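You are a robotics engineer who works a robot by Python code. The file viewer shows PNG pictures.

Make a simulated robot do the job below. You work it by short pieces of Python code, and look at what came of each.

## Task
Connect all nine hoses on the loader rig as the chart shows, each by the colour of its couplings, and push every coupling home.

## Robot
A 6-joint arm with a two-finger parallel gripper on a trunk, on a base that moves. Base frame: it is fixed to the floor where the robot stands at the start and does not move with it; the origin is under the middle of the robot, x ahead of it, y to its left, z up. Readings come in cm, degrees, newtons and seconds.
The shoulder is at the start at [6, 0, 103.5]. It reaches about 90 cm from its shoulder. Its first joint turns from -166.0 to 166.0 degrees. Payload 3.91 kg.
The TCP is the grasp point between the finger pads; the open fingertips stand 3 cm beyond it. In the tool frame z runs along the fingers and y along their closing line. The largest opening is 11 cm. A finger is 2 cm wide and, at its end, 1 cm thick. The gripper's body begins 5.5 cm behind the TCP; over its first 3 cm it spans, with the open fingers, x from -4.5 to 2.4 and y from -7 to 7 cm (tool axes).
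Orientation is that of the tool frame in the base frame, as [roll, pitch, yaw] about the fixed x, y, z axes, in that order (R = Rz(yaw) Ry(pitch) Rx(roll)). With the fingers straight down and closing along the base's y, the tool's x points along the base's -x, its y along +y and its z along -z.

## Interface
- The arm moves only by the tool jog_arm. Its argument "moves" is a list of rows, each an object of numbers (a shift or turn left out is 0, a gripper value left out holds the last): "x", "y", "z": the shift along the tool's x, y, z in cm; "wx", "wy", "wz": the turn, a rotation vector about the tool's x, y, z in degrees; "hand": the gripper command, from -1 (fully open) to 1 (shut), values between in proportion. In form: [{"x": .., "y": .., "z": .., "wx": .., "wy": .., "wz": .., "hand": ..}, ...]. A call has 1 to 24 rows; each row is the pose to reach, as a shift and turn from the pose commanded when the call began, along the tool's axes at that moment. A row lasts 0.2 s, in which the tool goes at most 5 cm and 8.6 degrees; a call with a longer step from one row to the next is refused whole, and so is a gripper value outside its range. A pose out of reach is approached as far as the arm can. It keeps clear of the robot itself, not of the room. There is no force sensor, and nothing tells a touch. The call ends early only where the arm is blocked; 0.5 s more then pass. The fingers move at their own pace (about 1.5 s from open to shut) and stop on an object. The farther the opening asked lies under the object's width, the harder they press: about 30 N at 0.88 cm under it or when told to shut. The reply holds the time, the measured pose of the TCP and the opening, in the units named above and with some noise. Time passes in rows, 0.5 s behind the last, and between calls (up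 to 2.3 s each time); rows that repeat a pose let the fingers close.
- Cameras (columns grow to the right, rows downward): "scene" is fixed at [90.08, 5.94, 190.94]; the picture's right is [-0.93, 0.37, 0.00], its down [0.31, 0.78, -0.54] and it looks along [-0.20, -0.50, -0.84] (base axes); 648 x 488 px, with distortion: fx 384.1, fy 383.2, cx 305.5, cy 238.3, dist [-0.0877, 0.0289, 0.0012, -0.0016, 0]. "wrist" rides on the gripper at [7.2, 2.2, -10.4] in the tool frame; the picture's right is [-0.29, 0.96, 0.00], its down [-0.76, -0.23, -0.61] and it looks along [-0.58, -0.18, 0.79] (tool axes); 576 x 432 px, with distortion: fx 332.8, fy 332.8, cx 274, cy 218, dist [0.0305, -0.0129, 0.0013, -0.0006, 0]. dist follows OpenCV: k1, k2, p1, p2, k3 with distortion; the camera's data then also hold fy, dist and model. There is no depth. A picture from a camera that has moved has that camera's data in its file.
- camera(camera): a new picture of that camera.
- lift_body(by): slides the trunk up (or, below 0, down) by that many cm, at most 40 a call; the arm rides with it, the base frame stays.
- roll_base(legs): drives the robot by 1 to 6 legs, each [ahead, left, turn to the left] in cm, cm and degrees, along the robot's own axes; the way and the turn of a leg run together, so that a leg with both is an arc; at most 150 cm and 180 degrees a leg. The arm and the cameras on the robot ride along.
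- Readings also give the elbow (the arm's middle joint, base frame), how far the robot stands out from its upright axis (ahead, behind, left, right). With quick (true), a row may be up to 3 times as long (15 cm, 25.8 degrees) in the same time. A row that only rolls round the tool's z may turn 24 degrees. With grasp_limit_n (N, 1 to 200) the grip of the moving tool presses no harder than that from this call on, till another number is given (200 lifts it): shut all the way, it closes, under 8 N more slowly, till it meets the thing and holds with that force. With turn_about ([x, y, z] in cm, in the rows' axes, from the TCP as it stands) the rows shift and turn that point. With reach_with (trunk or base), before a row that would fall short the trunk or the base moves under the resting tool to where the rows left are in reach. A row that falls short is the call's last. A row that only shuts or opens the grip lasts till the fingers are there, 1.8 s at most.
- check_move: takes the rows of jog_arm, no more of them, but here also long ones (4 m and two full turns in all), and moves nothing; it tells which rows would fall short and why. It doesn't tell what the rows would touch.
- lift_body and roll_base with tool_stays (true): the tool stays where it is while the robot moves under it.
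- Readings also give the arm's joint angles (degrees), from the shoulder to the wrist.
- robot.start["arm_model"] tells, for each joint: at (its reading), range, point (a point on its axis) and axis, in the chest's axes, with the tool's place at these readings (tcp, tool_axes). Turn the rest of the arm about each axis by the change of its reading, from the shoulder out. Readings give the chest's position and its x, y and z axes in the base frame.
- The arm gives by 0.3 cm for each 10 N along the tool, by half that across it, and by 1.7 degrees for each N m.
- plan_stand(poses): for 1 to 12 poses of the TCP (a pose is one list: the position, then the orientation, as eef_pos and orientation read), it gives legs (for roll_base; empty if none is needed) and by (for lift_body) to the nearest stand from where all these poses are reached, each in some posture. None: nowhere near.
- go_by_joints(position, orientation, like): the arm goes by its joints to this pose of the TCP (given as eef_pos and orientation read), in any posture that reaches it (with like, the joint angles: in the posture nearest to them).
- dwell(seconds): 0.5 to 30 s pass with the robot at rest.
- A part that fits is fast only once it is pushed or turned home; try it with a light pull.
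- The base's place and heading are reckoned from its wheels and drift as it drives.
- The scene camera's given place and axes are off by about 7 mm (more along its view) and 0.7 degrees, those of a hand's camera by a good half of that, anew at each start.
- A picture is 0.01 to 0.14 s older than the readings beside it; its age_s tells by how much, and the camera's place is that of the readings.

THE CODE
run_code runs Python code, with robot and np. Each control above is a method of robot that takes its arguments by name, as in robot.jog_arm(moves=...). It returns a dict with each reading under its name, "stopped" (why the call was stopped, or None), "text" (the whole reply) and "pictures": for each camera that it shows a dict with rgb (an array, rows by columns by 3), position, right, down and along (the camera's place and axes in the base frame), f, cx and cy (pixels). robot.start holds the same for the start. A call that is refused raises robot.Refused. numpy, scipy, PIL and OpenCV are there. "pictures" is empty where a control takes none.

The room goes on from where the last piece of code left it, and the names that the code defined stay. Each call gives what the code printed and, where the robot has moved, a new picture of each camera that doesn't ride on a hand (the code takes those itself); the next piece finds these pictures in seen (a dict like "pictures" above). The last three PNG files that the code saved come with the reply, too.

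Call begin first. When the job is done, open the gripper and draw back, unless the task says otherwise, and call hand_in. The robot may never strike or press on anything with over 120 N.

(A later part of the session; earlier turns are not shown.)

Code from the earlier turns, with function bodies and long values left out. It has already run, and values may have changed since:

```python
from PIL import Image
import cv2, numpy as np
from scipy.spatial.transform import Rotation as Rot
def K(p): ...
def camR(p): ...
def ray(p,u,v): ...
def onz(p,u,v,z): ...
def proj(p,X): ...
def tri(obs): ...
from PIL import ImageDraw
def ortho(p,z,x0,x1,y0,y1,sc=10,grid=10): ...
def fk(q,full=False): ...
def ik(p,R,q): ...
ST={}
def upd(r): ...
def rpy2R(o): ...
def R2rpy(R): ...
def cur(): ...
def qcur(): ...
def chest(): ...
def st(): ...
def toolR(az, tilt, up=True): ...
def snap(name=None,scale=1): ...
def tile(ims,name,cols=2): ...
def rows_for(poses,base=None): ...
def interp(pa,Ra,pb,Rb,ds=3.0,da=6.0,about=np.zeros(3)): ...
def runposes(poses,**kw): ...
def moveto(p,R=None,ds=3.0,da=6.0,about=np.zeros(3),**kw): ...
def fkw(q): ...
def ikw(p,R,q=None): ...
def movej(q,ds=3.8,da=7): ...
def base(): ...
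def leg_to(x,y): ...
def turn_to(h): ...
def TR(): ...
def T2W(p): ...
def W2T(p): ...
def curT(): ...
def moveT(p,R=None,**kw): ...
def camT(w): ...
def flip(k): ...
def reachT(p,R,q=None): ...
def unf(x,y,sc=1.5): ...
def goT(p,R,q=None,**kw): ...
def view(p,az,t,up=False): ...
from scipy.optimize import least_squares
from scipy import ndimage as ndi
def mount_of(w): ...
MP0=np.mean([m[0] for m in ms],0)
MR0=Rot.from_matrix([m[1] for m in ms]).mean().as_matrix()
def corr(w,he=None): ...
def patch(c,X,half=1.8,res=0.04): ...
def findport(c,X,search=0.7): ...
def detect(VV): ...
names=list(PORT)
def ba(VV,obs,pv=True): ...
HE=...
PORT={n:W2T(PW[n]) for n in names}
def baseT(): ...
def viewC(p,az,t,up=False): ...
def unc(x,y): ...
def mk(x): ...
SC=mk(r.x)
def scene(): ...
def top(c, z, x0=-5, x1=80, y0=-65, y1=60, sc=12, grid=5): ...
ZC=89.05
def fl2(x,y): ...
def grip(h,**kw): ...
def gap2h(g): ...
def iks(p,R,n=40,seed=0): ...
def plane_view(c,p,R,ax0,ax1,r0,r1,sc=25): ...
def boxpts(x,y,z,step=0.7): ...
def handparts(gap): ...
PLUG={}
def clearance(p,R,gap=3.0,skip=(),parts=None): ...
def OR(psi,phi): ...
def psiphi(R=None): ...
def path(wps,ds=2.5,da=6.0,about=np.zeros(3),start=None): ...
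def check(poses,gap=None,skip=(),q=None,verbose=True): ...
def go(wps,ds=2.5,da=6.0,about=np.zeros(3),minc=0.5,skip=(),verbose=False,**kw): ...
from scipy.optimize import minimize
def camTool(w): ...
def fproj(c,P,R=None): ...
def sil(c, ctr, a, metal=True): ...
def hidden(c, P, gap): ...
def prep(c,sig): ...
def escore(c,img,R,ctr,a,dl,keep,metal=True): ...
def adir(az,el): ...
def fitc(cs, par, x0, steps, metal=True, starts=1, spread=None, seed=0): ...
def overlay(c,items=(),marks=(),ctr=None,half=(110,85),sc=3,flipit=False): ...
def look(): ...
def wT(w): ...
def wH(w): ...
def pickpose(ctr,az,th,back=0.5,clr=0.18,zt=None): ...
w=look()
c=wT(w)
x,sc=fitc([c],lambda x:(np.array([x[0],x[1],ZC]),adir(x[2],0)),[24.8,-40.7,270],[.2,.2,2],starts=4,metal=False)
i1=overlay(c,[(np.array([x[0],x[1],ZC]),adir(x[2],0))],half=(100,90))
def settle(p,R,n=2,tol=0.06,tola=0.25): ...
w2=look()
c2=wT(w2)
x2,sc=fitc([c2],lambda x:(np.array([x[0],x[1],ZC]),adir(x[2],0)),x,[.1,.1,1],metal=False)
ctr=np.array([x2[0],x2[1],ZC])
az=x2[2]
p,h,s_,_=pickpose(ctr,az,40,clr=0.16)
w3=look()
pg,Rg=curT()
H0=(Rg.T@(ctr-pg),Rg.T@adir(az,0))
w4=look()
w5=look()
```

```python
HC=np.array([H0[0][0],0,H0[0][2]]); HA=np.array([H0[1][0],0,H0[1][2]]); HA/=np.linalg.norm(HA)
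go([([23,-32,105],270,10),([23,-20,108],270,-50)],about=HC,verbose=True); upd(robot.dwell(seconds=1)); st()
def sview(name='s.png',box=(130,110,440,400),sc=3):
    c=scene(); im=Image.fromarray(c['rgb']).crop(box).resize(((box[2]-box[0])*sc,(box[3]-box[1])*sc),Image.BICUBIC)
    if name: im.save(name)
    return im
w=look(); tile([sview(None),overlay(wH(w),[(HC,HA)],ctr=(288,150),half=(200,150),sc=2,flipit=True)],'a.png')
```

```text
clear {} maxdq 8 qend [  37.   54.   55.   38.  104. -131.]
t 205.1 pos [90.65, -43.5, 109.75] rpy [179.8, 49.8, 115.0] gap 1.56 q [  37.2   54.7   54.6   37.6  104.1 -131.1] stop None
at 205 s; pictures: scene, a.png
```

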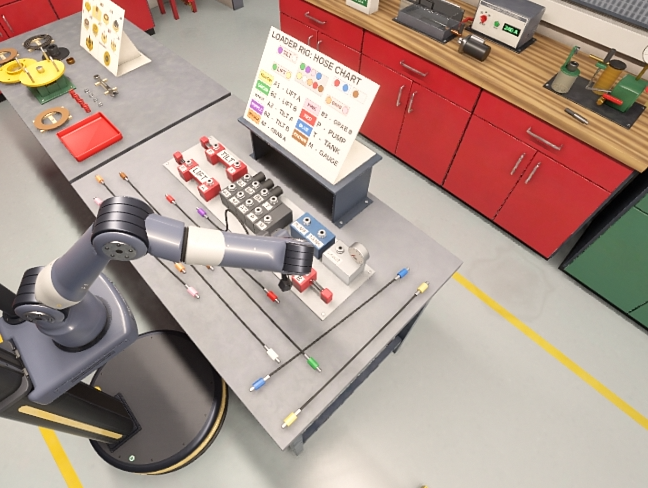

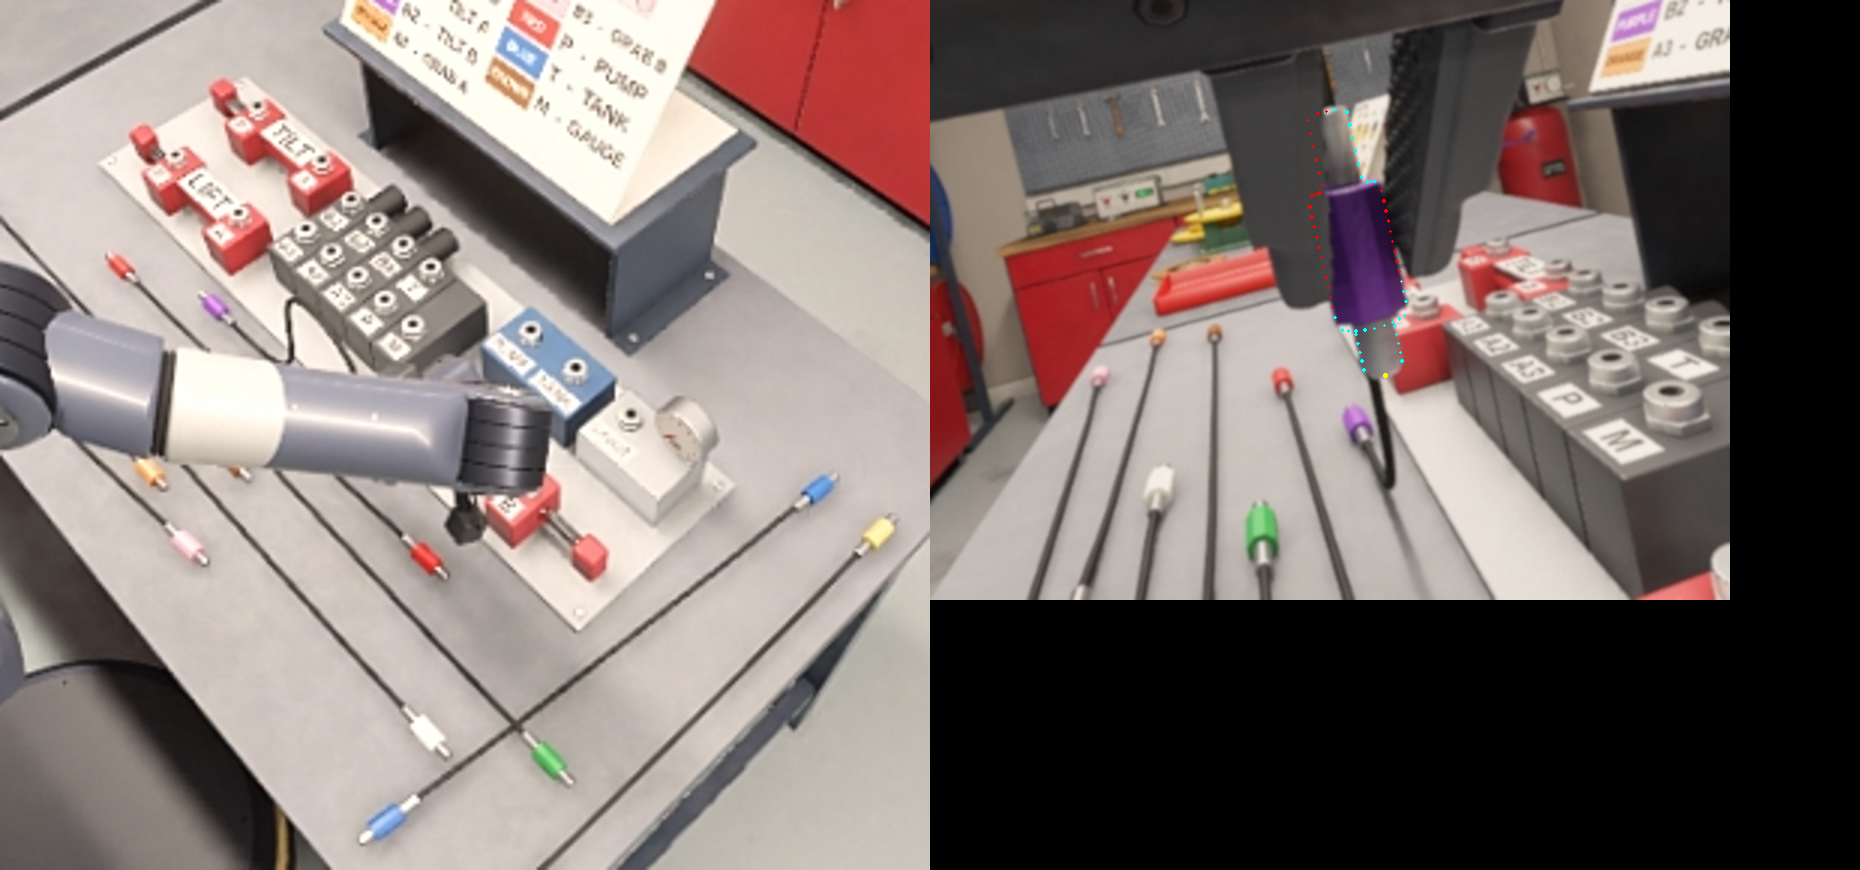

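```python
go([([30,-12,108],200,-50),([40,0,107],180,-50)],about=HC,verbose=True); upd(robot.dwell(seconds=1)); st()
w=look(); tile([sview(None,(150,110,370,330),3),overlay(wH(w),[(HC,HA)],ctr=(288,150),half=(200,150),sc=2,flipit=True)],'a.png')
```

```text
clear {} maxdq 81 qend [ -3.  37.  90. -20.   4.  21.]
clear {} maxdq 81 qend [ -3.  37.  90. -20.   4.  21.]
Traceback (most recent call last):
  File "code30", line 2, in <module>
    go([([30,-12,108],200,-50),([40,0,107],180,-50)],about=HC,verbose=True); upd(robot.dwell(seconds=1)); st()
    ~~^^^^^^^^^^^^^^^^^^^^^^^^^^^^^^^^^^^^^^^^^^^^^^^^^^^^^^^^^^^^^^^^^^^^^
  File "code25", line 63, in go
    check(poses,skip=skip); raise RuntimeError('path refused')
                            ^^^^^^^^^^^^^^^^^^^^^^^^^^^^^^^^^^
RuntimeError: path refused
at 205 s; pictures: none, as the robot has not moved
```

```python
cz=chest()[0][2]
for q in [(137,330),(128,300),(112,272)]: print(W2T(T2W(onz(SC,*q,cz-16.5)))) 
print(baseT())
sav=ST['chest position']
for zc in [113,103,96,90,85]:
    ST['chest position']=[sav[0],sav[1],zc]; out=[]
    for n in ['B2','A3','LA','TB','GB','GAUGE']:
        for dz in (1.5,12):
            R=OR(180,-50); q,ok=reachT(PORT[n]+[0,0,dz]-R@HC,R,[0,30,70,0,30,0]); out.append('%s %d%s'%(n,q[4],'' if ok else '!'))
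    for pp,ps in [((20,-40,91.3),270),((5,0,91.3),270),((5,45,91.3),90),((3,-44,91.3),180)]:
        q,ok=reachT(pp,OR(ps,40),[0,30,70,0,80,180-ps]); out.append(str(q.round(0))+('' if ok else '!'))
    print(zc,out)
ST['chest position']=sav
sview('a.png',(0,240,260,488),3);
```

```text
[-12.42 -13.71  97.06]
[-9.83 -4.28 97.06]
[-8.89  6.98 97.06]
[-28.63  -1.17  -1.87]
113 ['B2 6', 'B2 10', 'A3 -12', 'A3 3', 'LA 22', 'LA 20', 'TB 27', 'TB 34', 'GB 28', 'GB 31', 'GAUGE 28', 'GAUGE 35', '[ 29.  59.  80. -65.  37. -69.]', '[-29.  47. 117. -49.  49. -19.]', '[-52.  54.  94.  91.  24.  56.]', '[ 46.  68.  59. -29.  83. -37.]']
103 ['B2 10', 'B2 24', 'A3 2', 'A3 19', 'LA 20', 'LA 29', 'TB 34', 'TB 44', 'GB 31', 'GB 39', 'GAUGE 34', 'GAUGE 45', '[ 29.  47.  80. -54.  43. -84.]', '[-29.  28. 117. -40.  62. -34.]', '[-52.  40.  95.  64.  27.  86.]', '[ 46.  58.  59. -28.  92. -41.]']
96 ['B2 19', 'B2 35', 'A3 14', 'A3 31', 'LA 25', 'LA 37', 'TB 40', 'TB 53', 'GB 36', 'GB 47', 'GAUGE 41', 'GAUGE 55', '[ 29.  41.  78. -47.  49. -93.]', '[-29.  17. 114. -37.  73. -44.]', '[-52.  32.  92.  49.  33. 103.]', '[ 46.  52.  57. -29.  99. -45.]']
90 ['B2 28', 'B2 45', 'A3 23', 'A3 41', 'LA 32', 'LA 46', 'TB 47', 'TB 63', 'GB 42', 'GB 54', 'GAUGE 48', 'GAUGE 65', '[  29.   36.   74.  -42.   55. -101.]', '[-29.  10. 110. -35.  83. -51.]', '[-52.  27.  88.  40.  40. 114.]', '[ 46.  48.  52. -30. 106. -49.]']
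85 ['B2 36', 'B2 53', 'A3 32', 'A3 49', 'LA 38', 'LA 53', 'TB 54', 'TB 75', 'GB 47', 'GB 62', 'GAUGE 55', 'GAUGE 79!', '[  29.   33.   69.  -39.   61. -107.]', '[-29.   6. 105. -35.  91. -56.]', '[-52.  23.  83.  35.  46. 122.]', '[ 46.  47.  47. -31. 112. -53.]']
at 205 s; pictures: a.png
```

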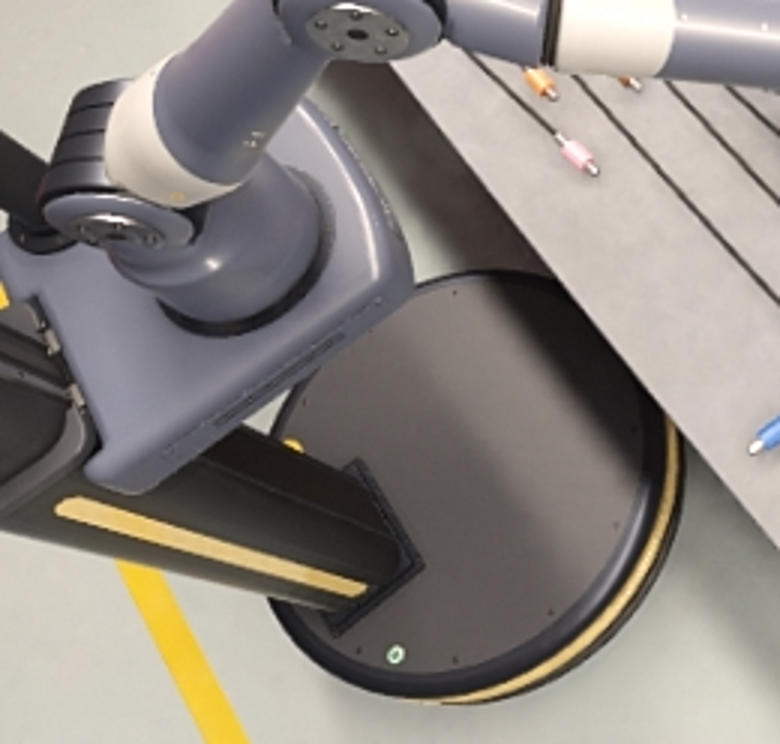

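```python
go([([28,-14,108],220,-50)],about=HC,verbose=True)
upd(robot.lift_body(by=-21,tool_stays=True)); st(); print(chest()[0],baseT())
go([([40,0,107],180,-50)],about=HC,verbose=True); upd(robot.dwell(seconds=1)); st()
w=look(); tile([sview(None,(150,110,370,330),3),overlay(wH(w),[(HC,HA)],ctr=(288,150),half=(200,150),sc=2,flipit=True)],'a.png')
```

```text
clear {} maxdq 6 qend [  32.   35.   90.   62.   57. -111.]
t 211.2 pos [90.67, -51.12, 110.06] rpy [179.8, 50.3, 64.7] gap 1.56 q [ 31.9  21.7  70.6  49.5  76.1 -81.2] stop None
[146.43 -41.2   92.56] [-28.63  -1.17  -1.87]
clear {} maxdq 14 qend [-3. 23. 71. -2. 36.  2.]
t 215.0 pos [86.51, -69.65, 108.89] rpy [179.8, 50.0, 24.8] gap 1.56 q [-2.8 22.5 71.4 -1.  36.   1.5] stop None
at 215 s; pictures: scene, a.png
```

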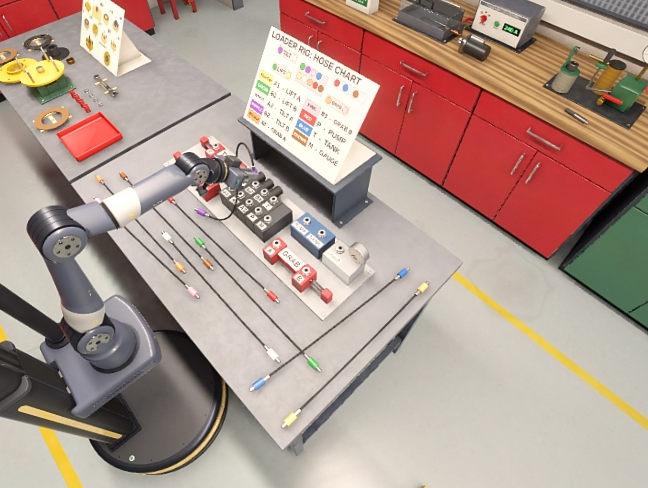

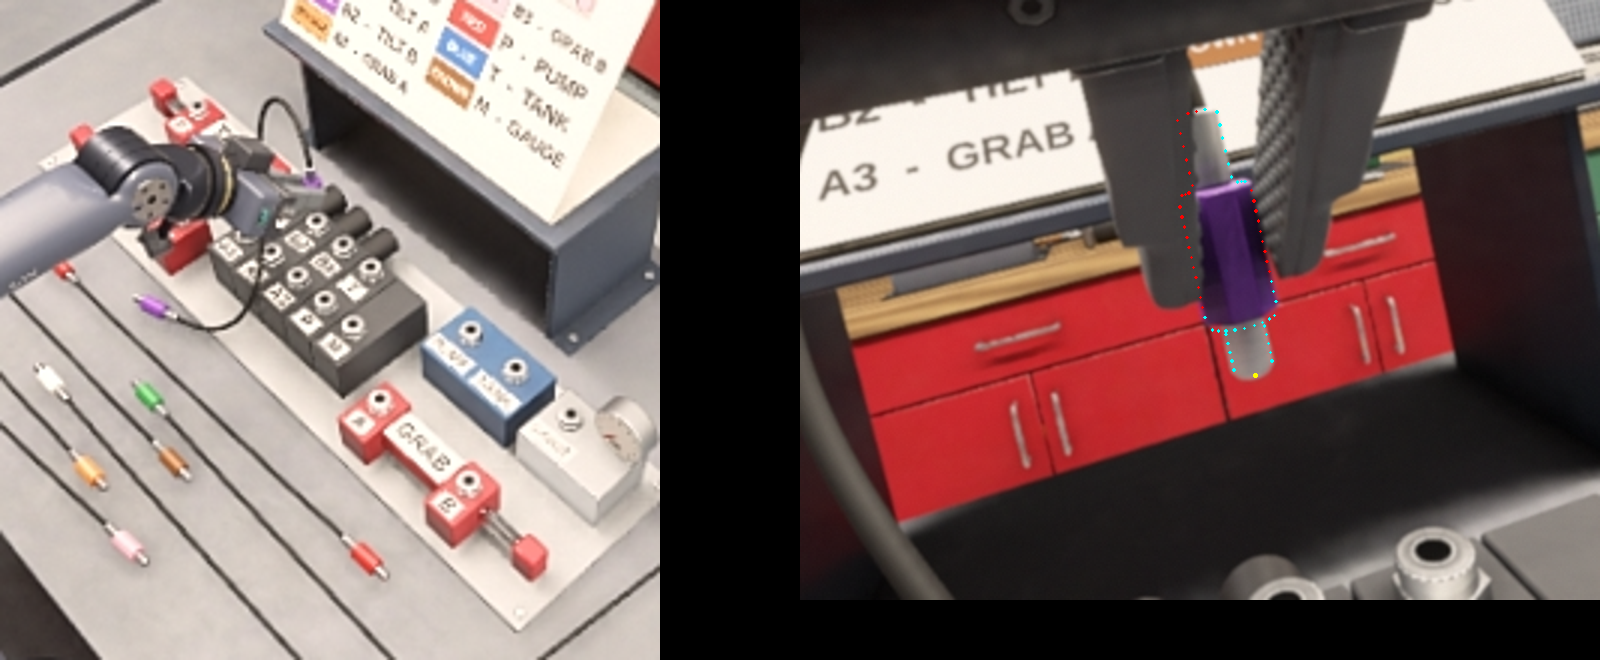

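```python
def vphi(): return -np.degrees(np.arctan2(HA[0],HA[2]))
def circ(X,r=0.5,n=14): t=np.linspace(0,2*np.pi,n,endpoint=False); return X+r*np.stack([np.cos(t),np.sin(t),0*t],1)
def hover(n,psi,hgt,off=(0,0),**kw):
    R=OR(psi,vphi()); c=PORT[n]+[off[0],off[1],2.95+hgt]
    go([(c,psi,vphi())],about=HC,**kw); upd(robot.dwell(seconds=0.5)); return settle(c-R@HC,R)
def held(): p,R=curT(); return p+R@HC,R@HA
def alignview(n,name='a.png'):
    w=look(); c=wT(w); ct,a=held()
    # draw the held coupling in the hand frame, the port in the rig frame
    for m in names:
        f=findport(c,PORT[m])
        if f and f[1]>0.8: print(' seen',m,(f[2]-PORT[m])[:2],round(f[1],2),end=';')
    print('\n tip-port',ct+2.95*a-PORT[n],'axis',a)
    i1=overlay(c,[(ct,a)],[circ(PORT[n])],ctr=fproj(c,np.array([(ct+PORT[n])/2]))[0],half=(80,100),flipit=True)
    sc=scene(); i2=overlay(sc,[],[circ(PORT[n],n=6),np.array([ct+t*a for t in (-3.3,-1.5,1.5,2.95)])],ctr=fproj(sc,PORT[n][None]+[0,0,2])[0],half=(25,30),sc=10)
    tile([i1,i2],name); return w
print(vphi()); print(hover('B2',180,1.0,ds=1.5,verbose=True)); w=alignview('B2')
```

```text
-49.799320863310214
clear {} maxdq 2 qend [ -9.  30.  72. -11.  29.  14.]
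(array([ 0.06, -0.15, -0.03]), array([-0.02, -0.1 , -0.02]))
 seen A3 [ 0.13 -0.12] 0.92; seen B2 [ 0.18 -0.06] 0.88; seen B3 [ 0.22 -0.14] 0.98; seen T [ 0.24 -0.23] 0.97; seen B1 [ 0.15 -0.  ] 0.98;
 tip-port [ 0.07 -0.15  0.97] axis [ 0.  0. -1.]
at 220 s; pictures: scene, a.png
```

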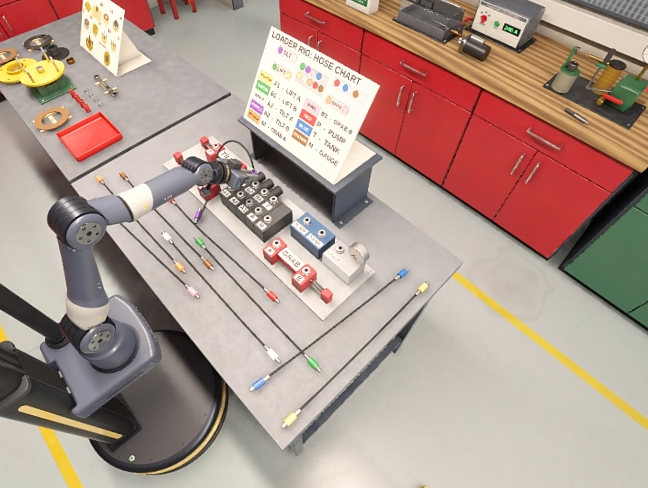

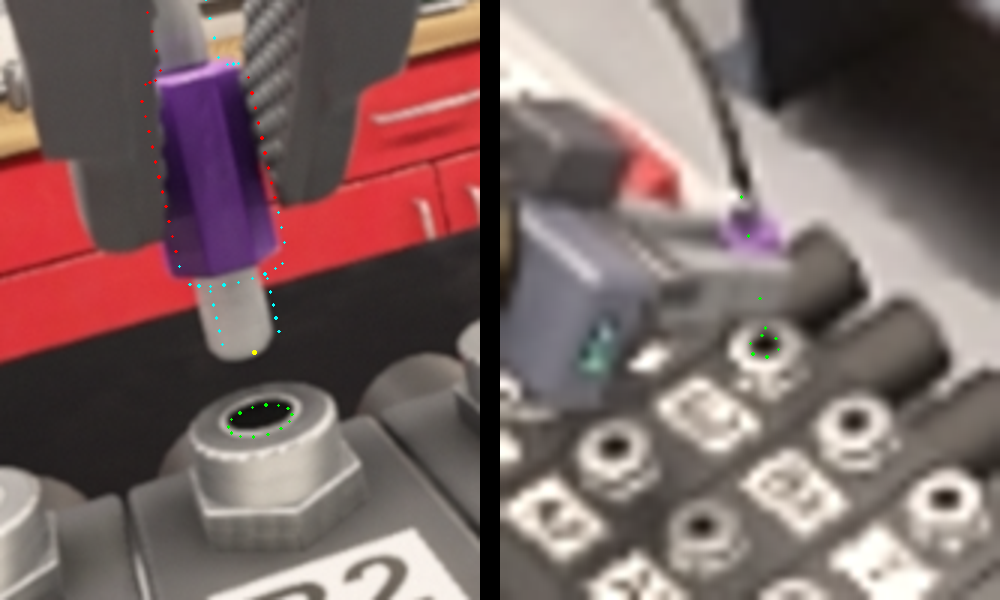

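```python
def mountC(): return MP0+HE[:3],MR0@Rot.from_rotvec(np.radians(HE[3:])).as_matrix()
def localize(w,verbose=True,thr=0.85,search=0.7):
    c=wT(w); ob=[]
    for m in names:
        if m in PLUG: continue
        f=findport(c,PORT[m],search)
        if f and f[1]>thr and not hidden(c,circ(PORT[m],0.6,6),w.get('gap',3)).any(): ob.append((m,f[0]))
    R0=camR(c)
    def mk(x):
        o=dict(c); o['position']=c['position']+x[:3]; R=Rot.from_rotvec(np.radians(x[3:])).as_matrix()@R0; o['right'],o['down'],o['along']=R.T; return o
    if ob:
        P=np.array([PORT[m] for m,_ in ob]); U=np.array([u for _,u in ob])
        r=least_squares(lambda x:np.r_[((fproj(mk(x),P)-U)/0.4).ravel(),x[:3]/[.25,.25,.1],x[3:]/0.15],np.zeros(6),loss='soft_l1'); x=r.x
        if verbose: print('loc',[m for m,_ in ob],x,'res',(np.abs(r.fun[:-6]).max()*0.4).round(2))
    else:
        x=np.zeros(6); print('loc: no port seen')
    o=mk(x); mp,mR=mountC(); o['R']=camR(o)@mR.T; o['tcp']=o['position']-o['R']@mp; o['nob']=len(ob); o['dx']=x
    return o
def fit_inhand(w,metal=True,free=(0.1,0.1)):
    c=wH(w); N=np.cross([0,1.,0],HA)
    par=lambda x:(HC+np.array([0,x[0],0])+HA*x[1],HA)
    x,sc=fitc([c],par,[0,0],[.1,.1],metal=metal); return x,sc
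def rel(dT,n=1,hold=1,**kw):
    # shift by dT (rig frame) from the commanded pose
    R=curT()[1]; d=R.T@np.array(dT,float)
    rows=[dict(x=float(d[0]*i/n),y=float(d[1]*i/n),z=float(d[2]*i/n)) for i in range(1,n+1)]; rows+=[rows[-1]]*hold
    r=upd(robot.jog_arm(moves=rows,**kw))
    if r['stopped']: print('STOPPED',r['stopped'])
    return r
TIP=2.95
def alignview(n,name='a.png',show=True,scn=True):
    w=look(); c=localize(w); ct=c['tcp']+c['R']@HC; a=c['R']@HA; e=ct+TIP*a-PORT[n]
    print(' tip-port',e,'axis',a)
    if show:
        ims=[overlay(c,[(ct,a)],[circ(PORT[n])],ctr=fproj(c,np.array([(ct+PORT[n])/2]))[0],half=(70,90),flipit=True)]
        if scn:
            sc=scene(); ims.append(overlay(sc,[],[circ(PORT[n],n=6),np.array([ct+t*a for t in (-3.3,-1.5,1.5,2.95)])],ctr=fproj(sc,PORT[n][None]+[0,0,2])[0],half=(21,27),sc=10))
        if name: tile(ims,name)
        w['ims']=ims
    return w,e
x,sc=fit_inhand(w); print(x,sc,fit_inhand(w5),fit_inhand(w4))
HC=HC+np.array([0,x[0],0])+HA*x[1]
w,e=alignview('B2',show=False)
rel([-e[0],-e[1],0.4-e[2]],2,2)
w,e=alignview('B2')
```

```text
[ 0.   -0.09] 5.706894934177399 (array([-0.02, -0.08]), np.float64(5.19451222636483)) (array([-0.03, -0.09]), np.float64(5.235591917326956))
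loc ['A3', 'B2', 'B3', 'T', 'B1'] [-0.01 -0.   -0.08  0.17  0.    0.04] res 0.18
 tip-port [-0.04  0.04  1.06] axis [ 0.  0. -1.]
loc ['A3', 'B2', 'B3', 'B1'] [-0.08  0.08  0.04  0.11 -0.04  0.03] res 0.58
 tip-port [-0.06 -0.12  0.42] axis [ 0.  0. -1.]
at 221 s; pictures: scene, a.png
```

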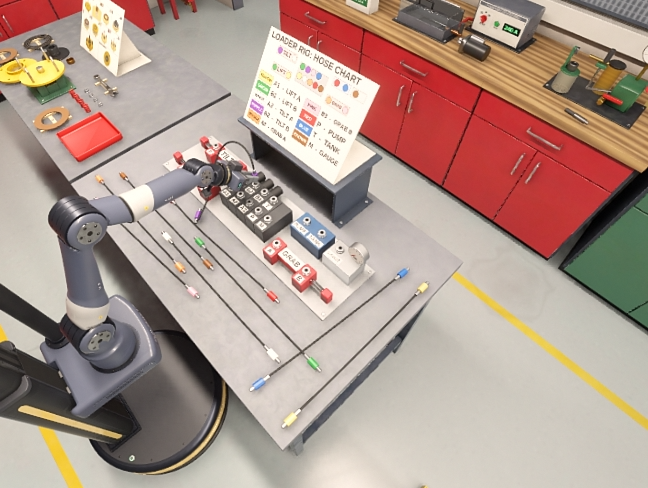

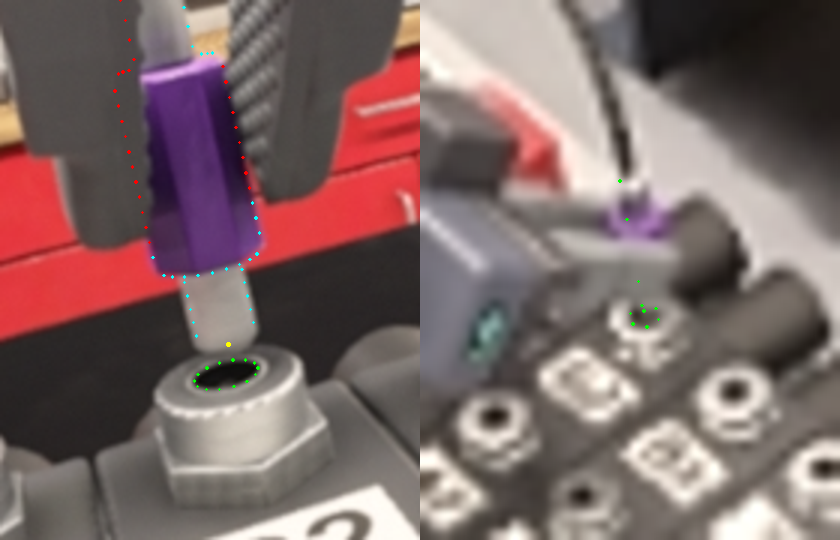

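```python
rel([0,0.1,0],1,2); w,e=alignview('B2',show=False)
ims=[]
for dz in (0.8,0.6,0.4):
    p0=curT()[0]; rel([0,0,-dz],3,2); print('moved',curT()[0]-p0,ST['finger_gap'])
    w,e=alignview('B2',name=None,scn=False); ims+=w['ims']
tile(ims,'a.png',3)
```

```text
loc ['A3', 'B2', 'B3', 'B1'] [-0.23 -0.04  0.05  0.13 -0.07 -0.  ] res 0.53
 tip-port [-0.04  0.07  0.46] axis [ 0.  0. -1.]
moved [-0.08  0.36 -0.5 ] 1.56
loc ['A3', 'A2', 'B1'] [-0.09 -0.02 -0.03  0.05 -0.07 -0.07] res 0.3
 tip-port [ 0.1   0.15 -0.01] axis [ 0.01 -0.   -1.  ]
moved [-0.05 -0.01 -0.05] 1.56
loc ['A3', 'A2'] [-0.01 -0.01 -0.03 -0.02  0.01  0.02] res 0.06
 tip-port [ 0.11  0.14 -0.04] axis [ 0.02 -0.   -1.  ]
moved [-0.   -0.2  -0.05] 1.56
loc ['A3', 'A2'] [-0.06  0.09 -0.01 -0.    0.01  0.01] res 0.02
 tip-port [ 0.11  0.13 -0.04] axis [ 0.03 -0.   -1.  ]
at 225 s; pictures: scene, a.png
```

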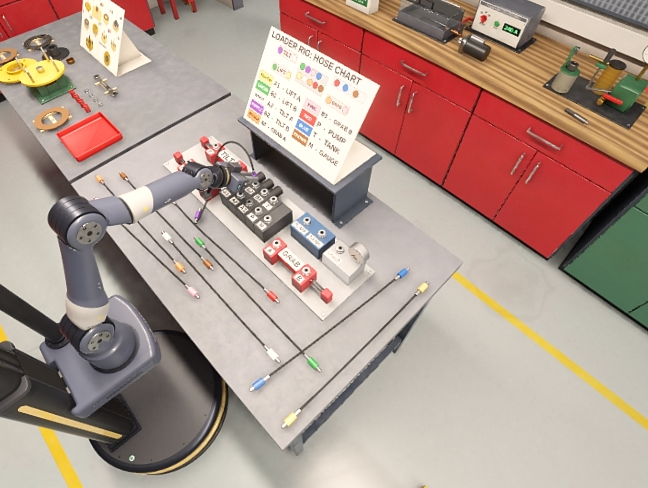

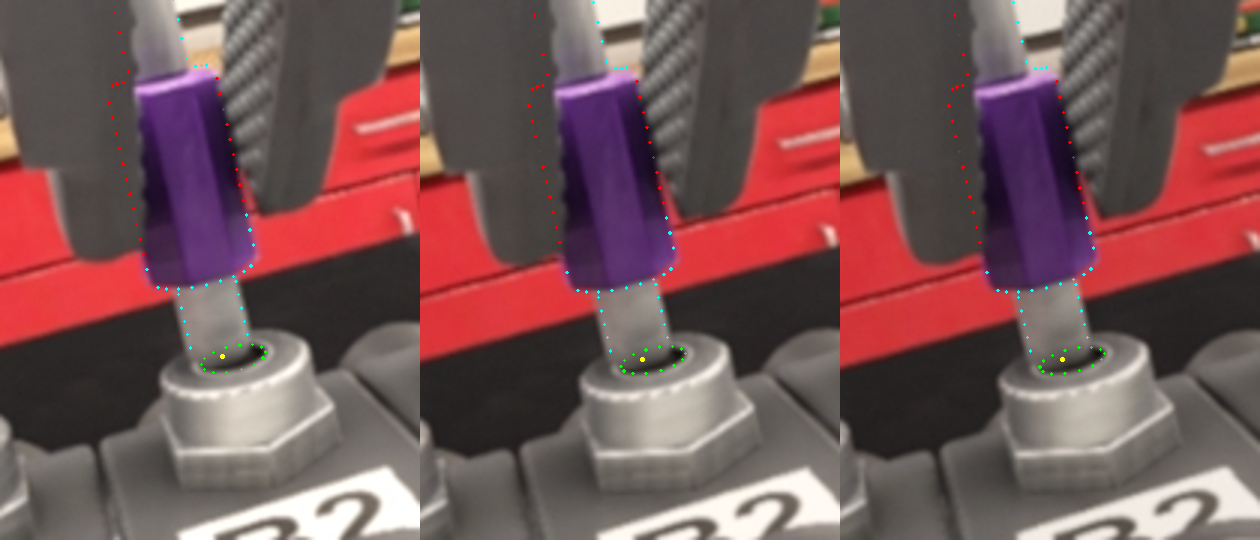

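```python
rel([0,0,1.6],3,2); w,e=alignview('B2',show=False); print(fit_inhand(w))
rel([-e[0]-0.1,-e[1],0.2-e[2]],1,2); w,e=alignview('B2',name=None,scn=True); ims=w['ims']
rel([-e[0]-0.1,-e[1],-0.3-e[2]],3,2); w,e=alignview('B2',name=None,scn=True); ims+=w['ims']
tile(ims,'a.png',4)
```

```text
loc ['A3', 'B2', 'A2', 'B3', 'B1'] [-0.07 -0.03 -0.06  0.14  0.01  0.01] res 0.65
 tip-port [0.05 0.11 0.21] axis [ 0. -0. -1.]
(array([-0.  , -0.01]), np.float64(5.491746907432874))
loc ['A3', 'B2', 'A2', 'B3', 'B1'] [-0.05  0.01 -0.02  0.1   0.03 -0.04] res 0.43
 tip-port [-0.13 -0.14  0.26] axis [ 0. -0. -1.]
loc ['A3', 'A2', 'B1'] [-0.11 -0.01  0.01  0.03 -0.08  0.04] res 0.23
 tip-port [-0.12  0.01 -0.26] axis [ 0.   -0.01 -1.  ]
at 228 s; pictures: scene, a.png
```

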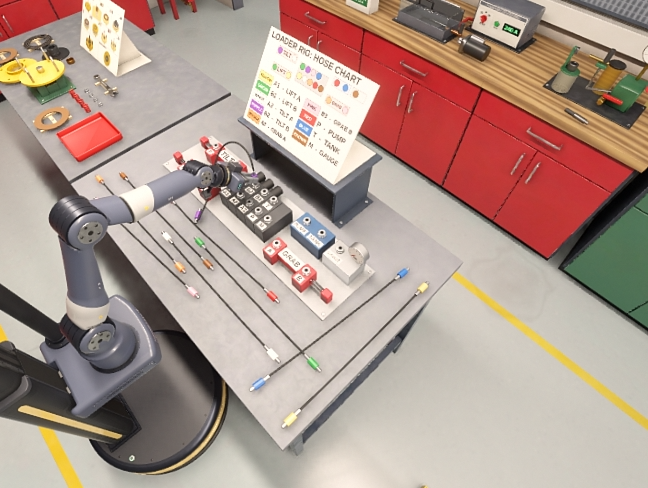

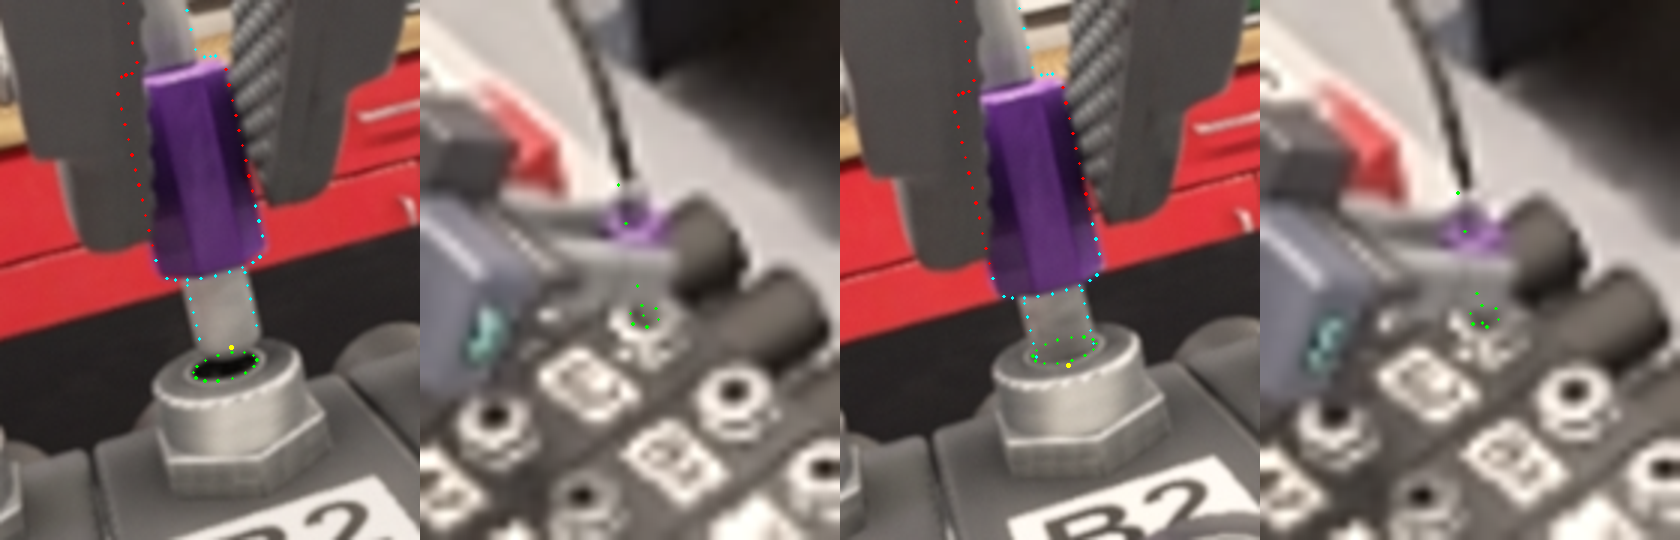

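```python
ims=[]; zc=e[2]
for dz in (0.6,0.6,0.4,0.4):
    rel([0,0,-dz],3,2); zc-=dz; print('cmd',round(zc,2),'read',held()[0]+TIP*held()[1]-PORT['B2'])
    w,e=alignview('B2',name=None,scn=False); ims+=w['ims']
tile(ims,'a.png',4)
```

```text
cmd -0.86 read [-0.05  0.07 -0.68]
loc ['A3', 'A2'] [-0.01 -0.06 -0.07  0.02  0.02 -0.  ] res 0.04
 tip-port [-0.16  0.03 -0.68] axis [ 0.   -0.01 -1.  ]
cmd -1.46 read [-0.09  0.03 -0.88]
loc ['A3', 'A2'] [-0.21 -0.09 -0.03 -0.01  0.01 -0.01] res 0.03
 tip-port [-0.15  0.02 -0.91] axis [ 0.01 -0.01 -1.  ]
cmd -1.86 read [-0.12 -0.01 -1.3 ]
loc ['A1', 'A3', 'A2'] [-0.06  0.05  0.04  0.03 -0.01 -0.03] res 0.5
 tip-port [-0.13  0.01 -1.25] axis [ 0.02 -0.01 -1.  ]
cmd -2.26 read [-0.01  0.01 -1.48]
loc ['A1', 'A3', 'A2'] [-0.13  0.04  0.02  0.08 -0.   -0.08] res 0.6
 tip-port [-0.13  0.02 -1.4 ] axis [ 0.02 -0.   -1.  ]
at 232 s; pictures: scene, a.png
```

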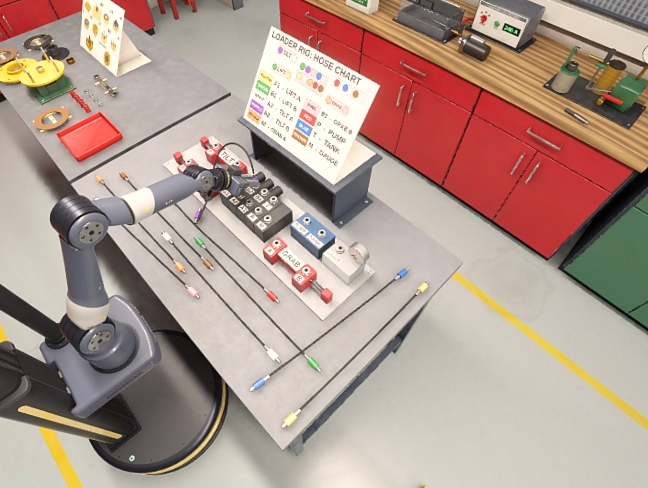

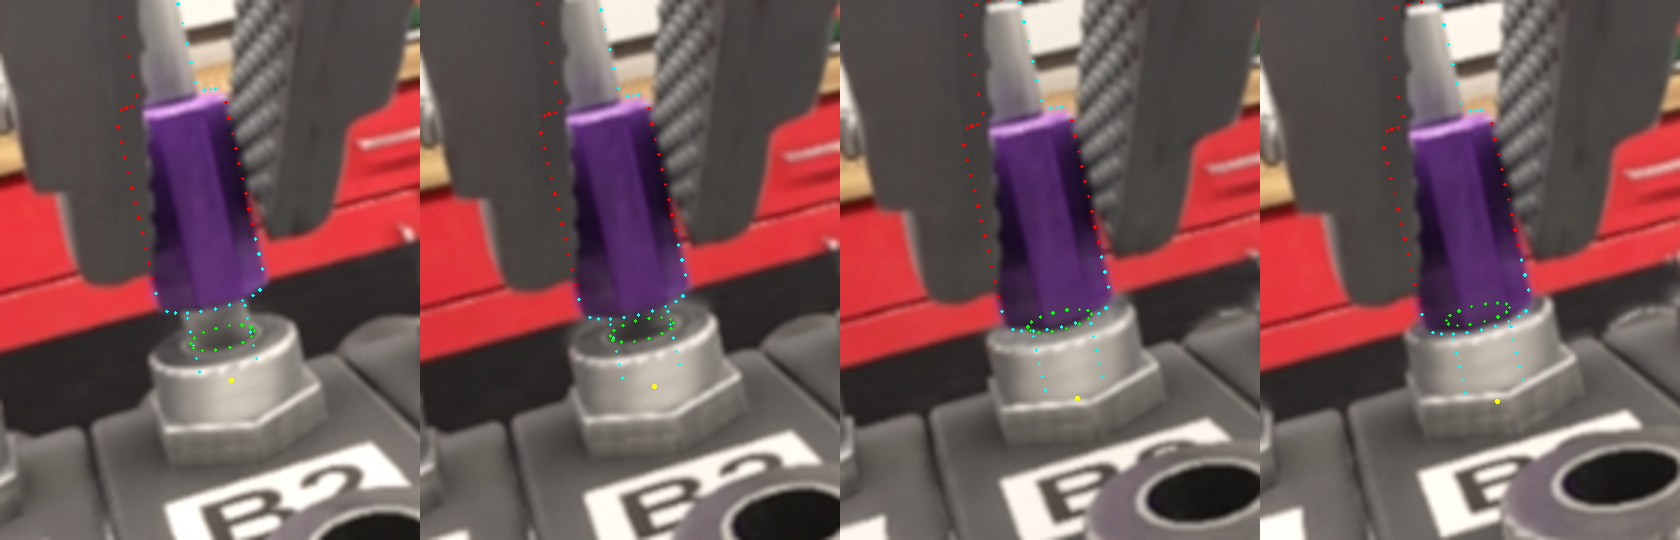

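```python
for dz in (0.2,-1.06,-0.35):
    rel([0,0,-dz],3,2); zc-=dz; print('cmd',round(zc,2),'read',held()[0]+TIP*held()[1]-PORT['B2'])
    w,e=alignview('B2',name=None,scn=False)
ims=w['ims']; print(fit_inhand(w,False))
rel([0,0,-0.35],2,2)
grip(gap2h(2.6)); w=look(); c=localize(w)
ims.append(overlay(c,[(PORT['B2']+[0,0,1.55],np.array([0,0,-1.]))],ctr=fproj(c,PORT['B2'][None]+[0,0,1])[0],half=(70,90),flipit=True))
tile(ims,'a.png')
```

```text
cmd -2.46 read [ 0.01  0.01 -1.48]
loc ['A1', 'A3', 'A2'] [-0.03  0.07 -0.05  0.14  0.02 -0.08] res 0.55
 tip-port [-0.12  0.01 -1.41] axis [ 0.02 -0.   -1.  ]
cmd -1.4 read [-0.16 -0.02 -1.45]
loc ['A1', 'A3', 'A2'] [ 0.01  0.03 -0.01  0.08  0.   -0.04] res 0.43
 tip-port [-0.13  0.   -1.41] axis [ 0. -0. -1.]
cmd -1.05 read [-0.15 -0.01 -1.44]
loc ['A1', 'A3', 'A2'] [-0.14  0.02 -0.06  0.08  0.02 -0.04] res 0.43
 tip-port [-0.14  0.   -1.4 ] axis [-0.01 -0.01 -1.  ]
(array([-0.01,  0.01]), np.float64(5.991577275594076))
loc ['A1', 'A3', 'A2'] [ 0.01  0.08 -0.07  0.1   0.02 -0.02] res 0.51
at 237 s; pictures: scene, a.png
```

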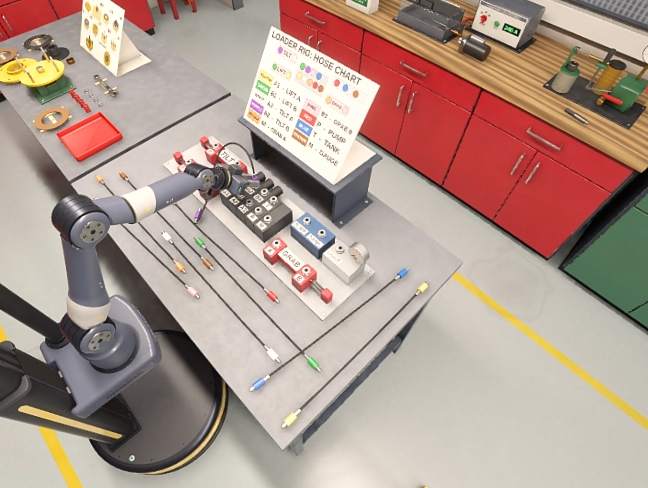

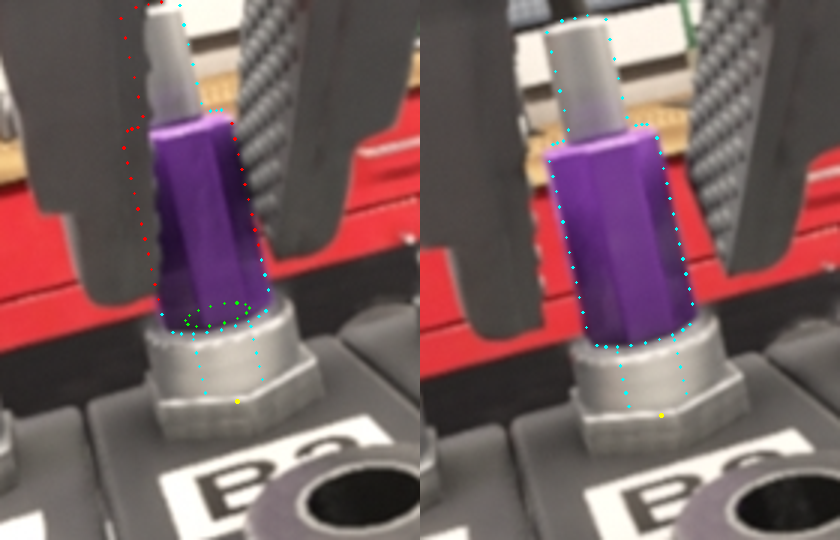

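```python
PLUG['B2']='purple'
p,R=curT()
go([(p-4*R[:,2],None,None),(p+[-12,-6,12],None,None),([15,-8,116],180,-10)],ds=1.5,minc=0.1,verbose=True); upd(robot.dwell(seconds=1))
w=look(); tile([sview(None,(150,110,370,330),3),Image.fromarray(flip(w)).resize((864,648))],'a.png')
```

```text
clear {'fing': (0.34, 'cB2')} maxdq 6 qend [ 10.   7.  65.   2.  97. -11.]
at 244 s; pictures: scene, a.png
```

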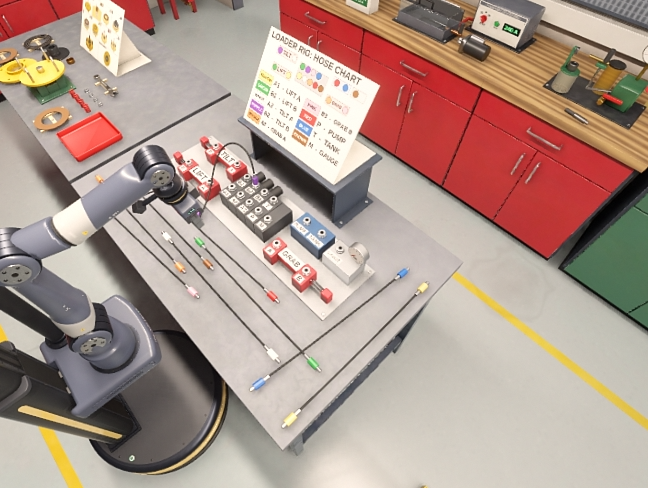

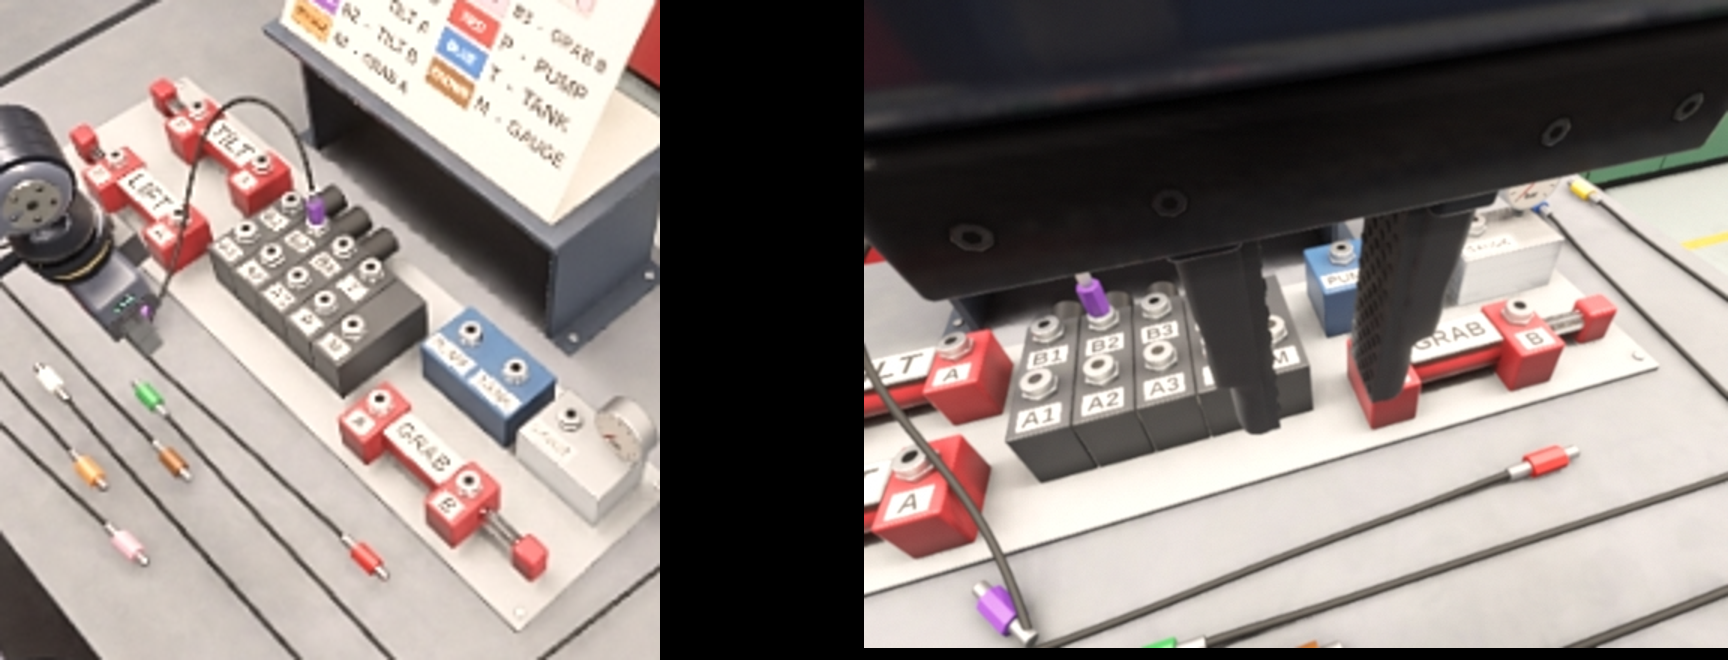

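```python
wa=w
go([([14,-14,106],265,-30)],verbose=True); upd(robot.dwell(seconds=0.5)); wb=look()
s1=sview(None,(150,110,370,330),3)
tile([s1,Image.fromarray(flip(wb)).resize((864,648))],'a.png')
```

```text
clear {} maxdq 8 qend [  31.   19.   73.   27.  102. -116.]
at 248 s; pictures: scene, a.png
```

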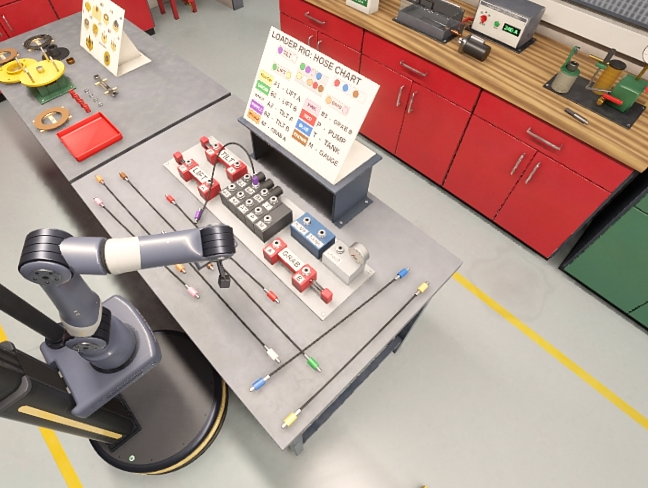

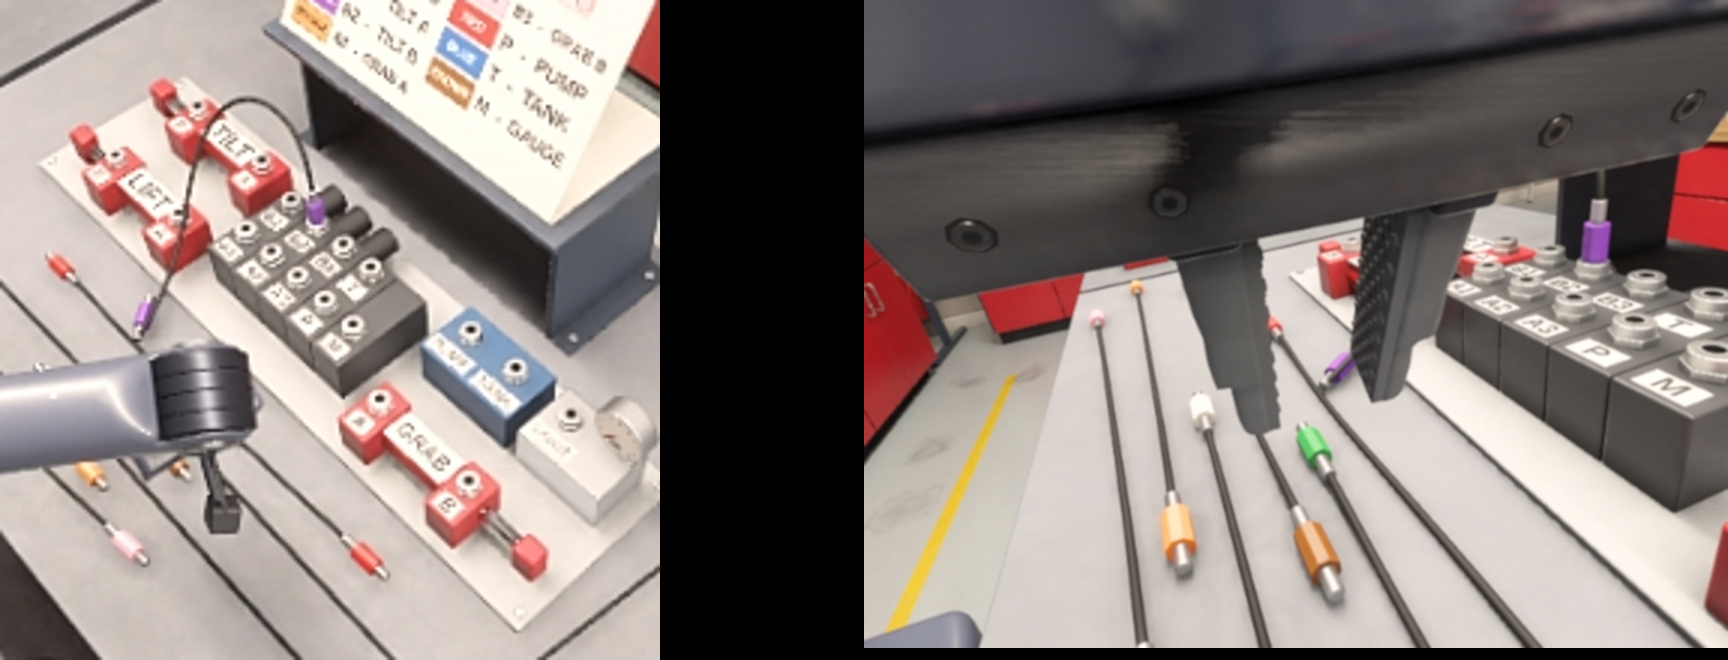

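```python
go([([12,0,108],200,-10),([14,14,100],180,0)],verbose=True); upd(robot.dwell(seconds=0.5)); wc=look()
X=np.array([22.5,12,90.3])
tile([overlay(wT(k),ctr=fproj(wT(k),X[None])[0],half=(65,65),sc=4,flipit=True) for k in (wa,wb)]+[overlay(wT(wc),ctr=fproj(wT(wc),X[None])[0],half=(130,130),sc=2,flipit=True)],'a.png',3)
```

```text
clear {} maxdq 9 qend [-24.  15.  83.   0.  82.  22.]
at 253 s; pictures: scene, a.png
```

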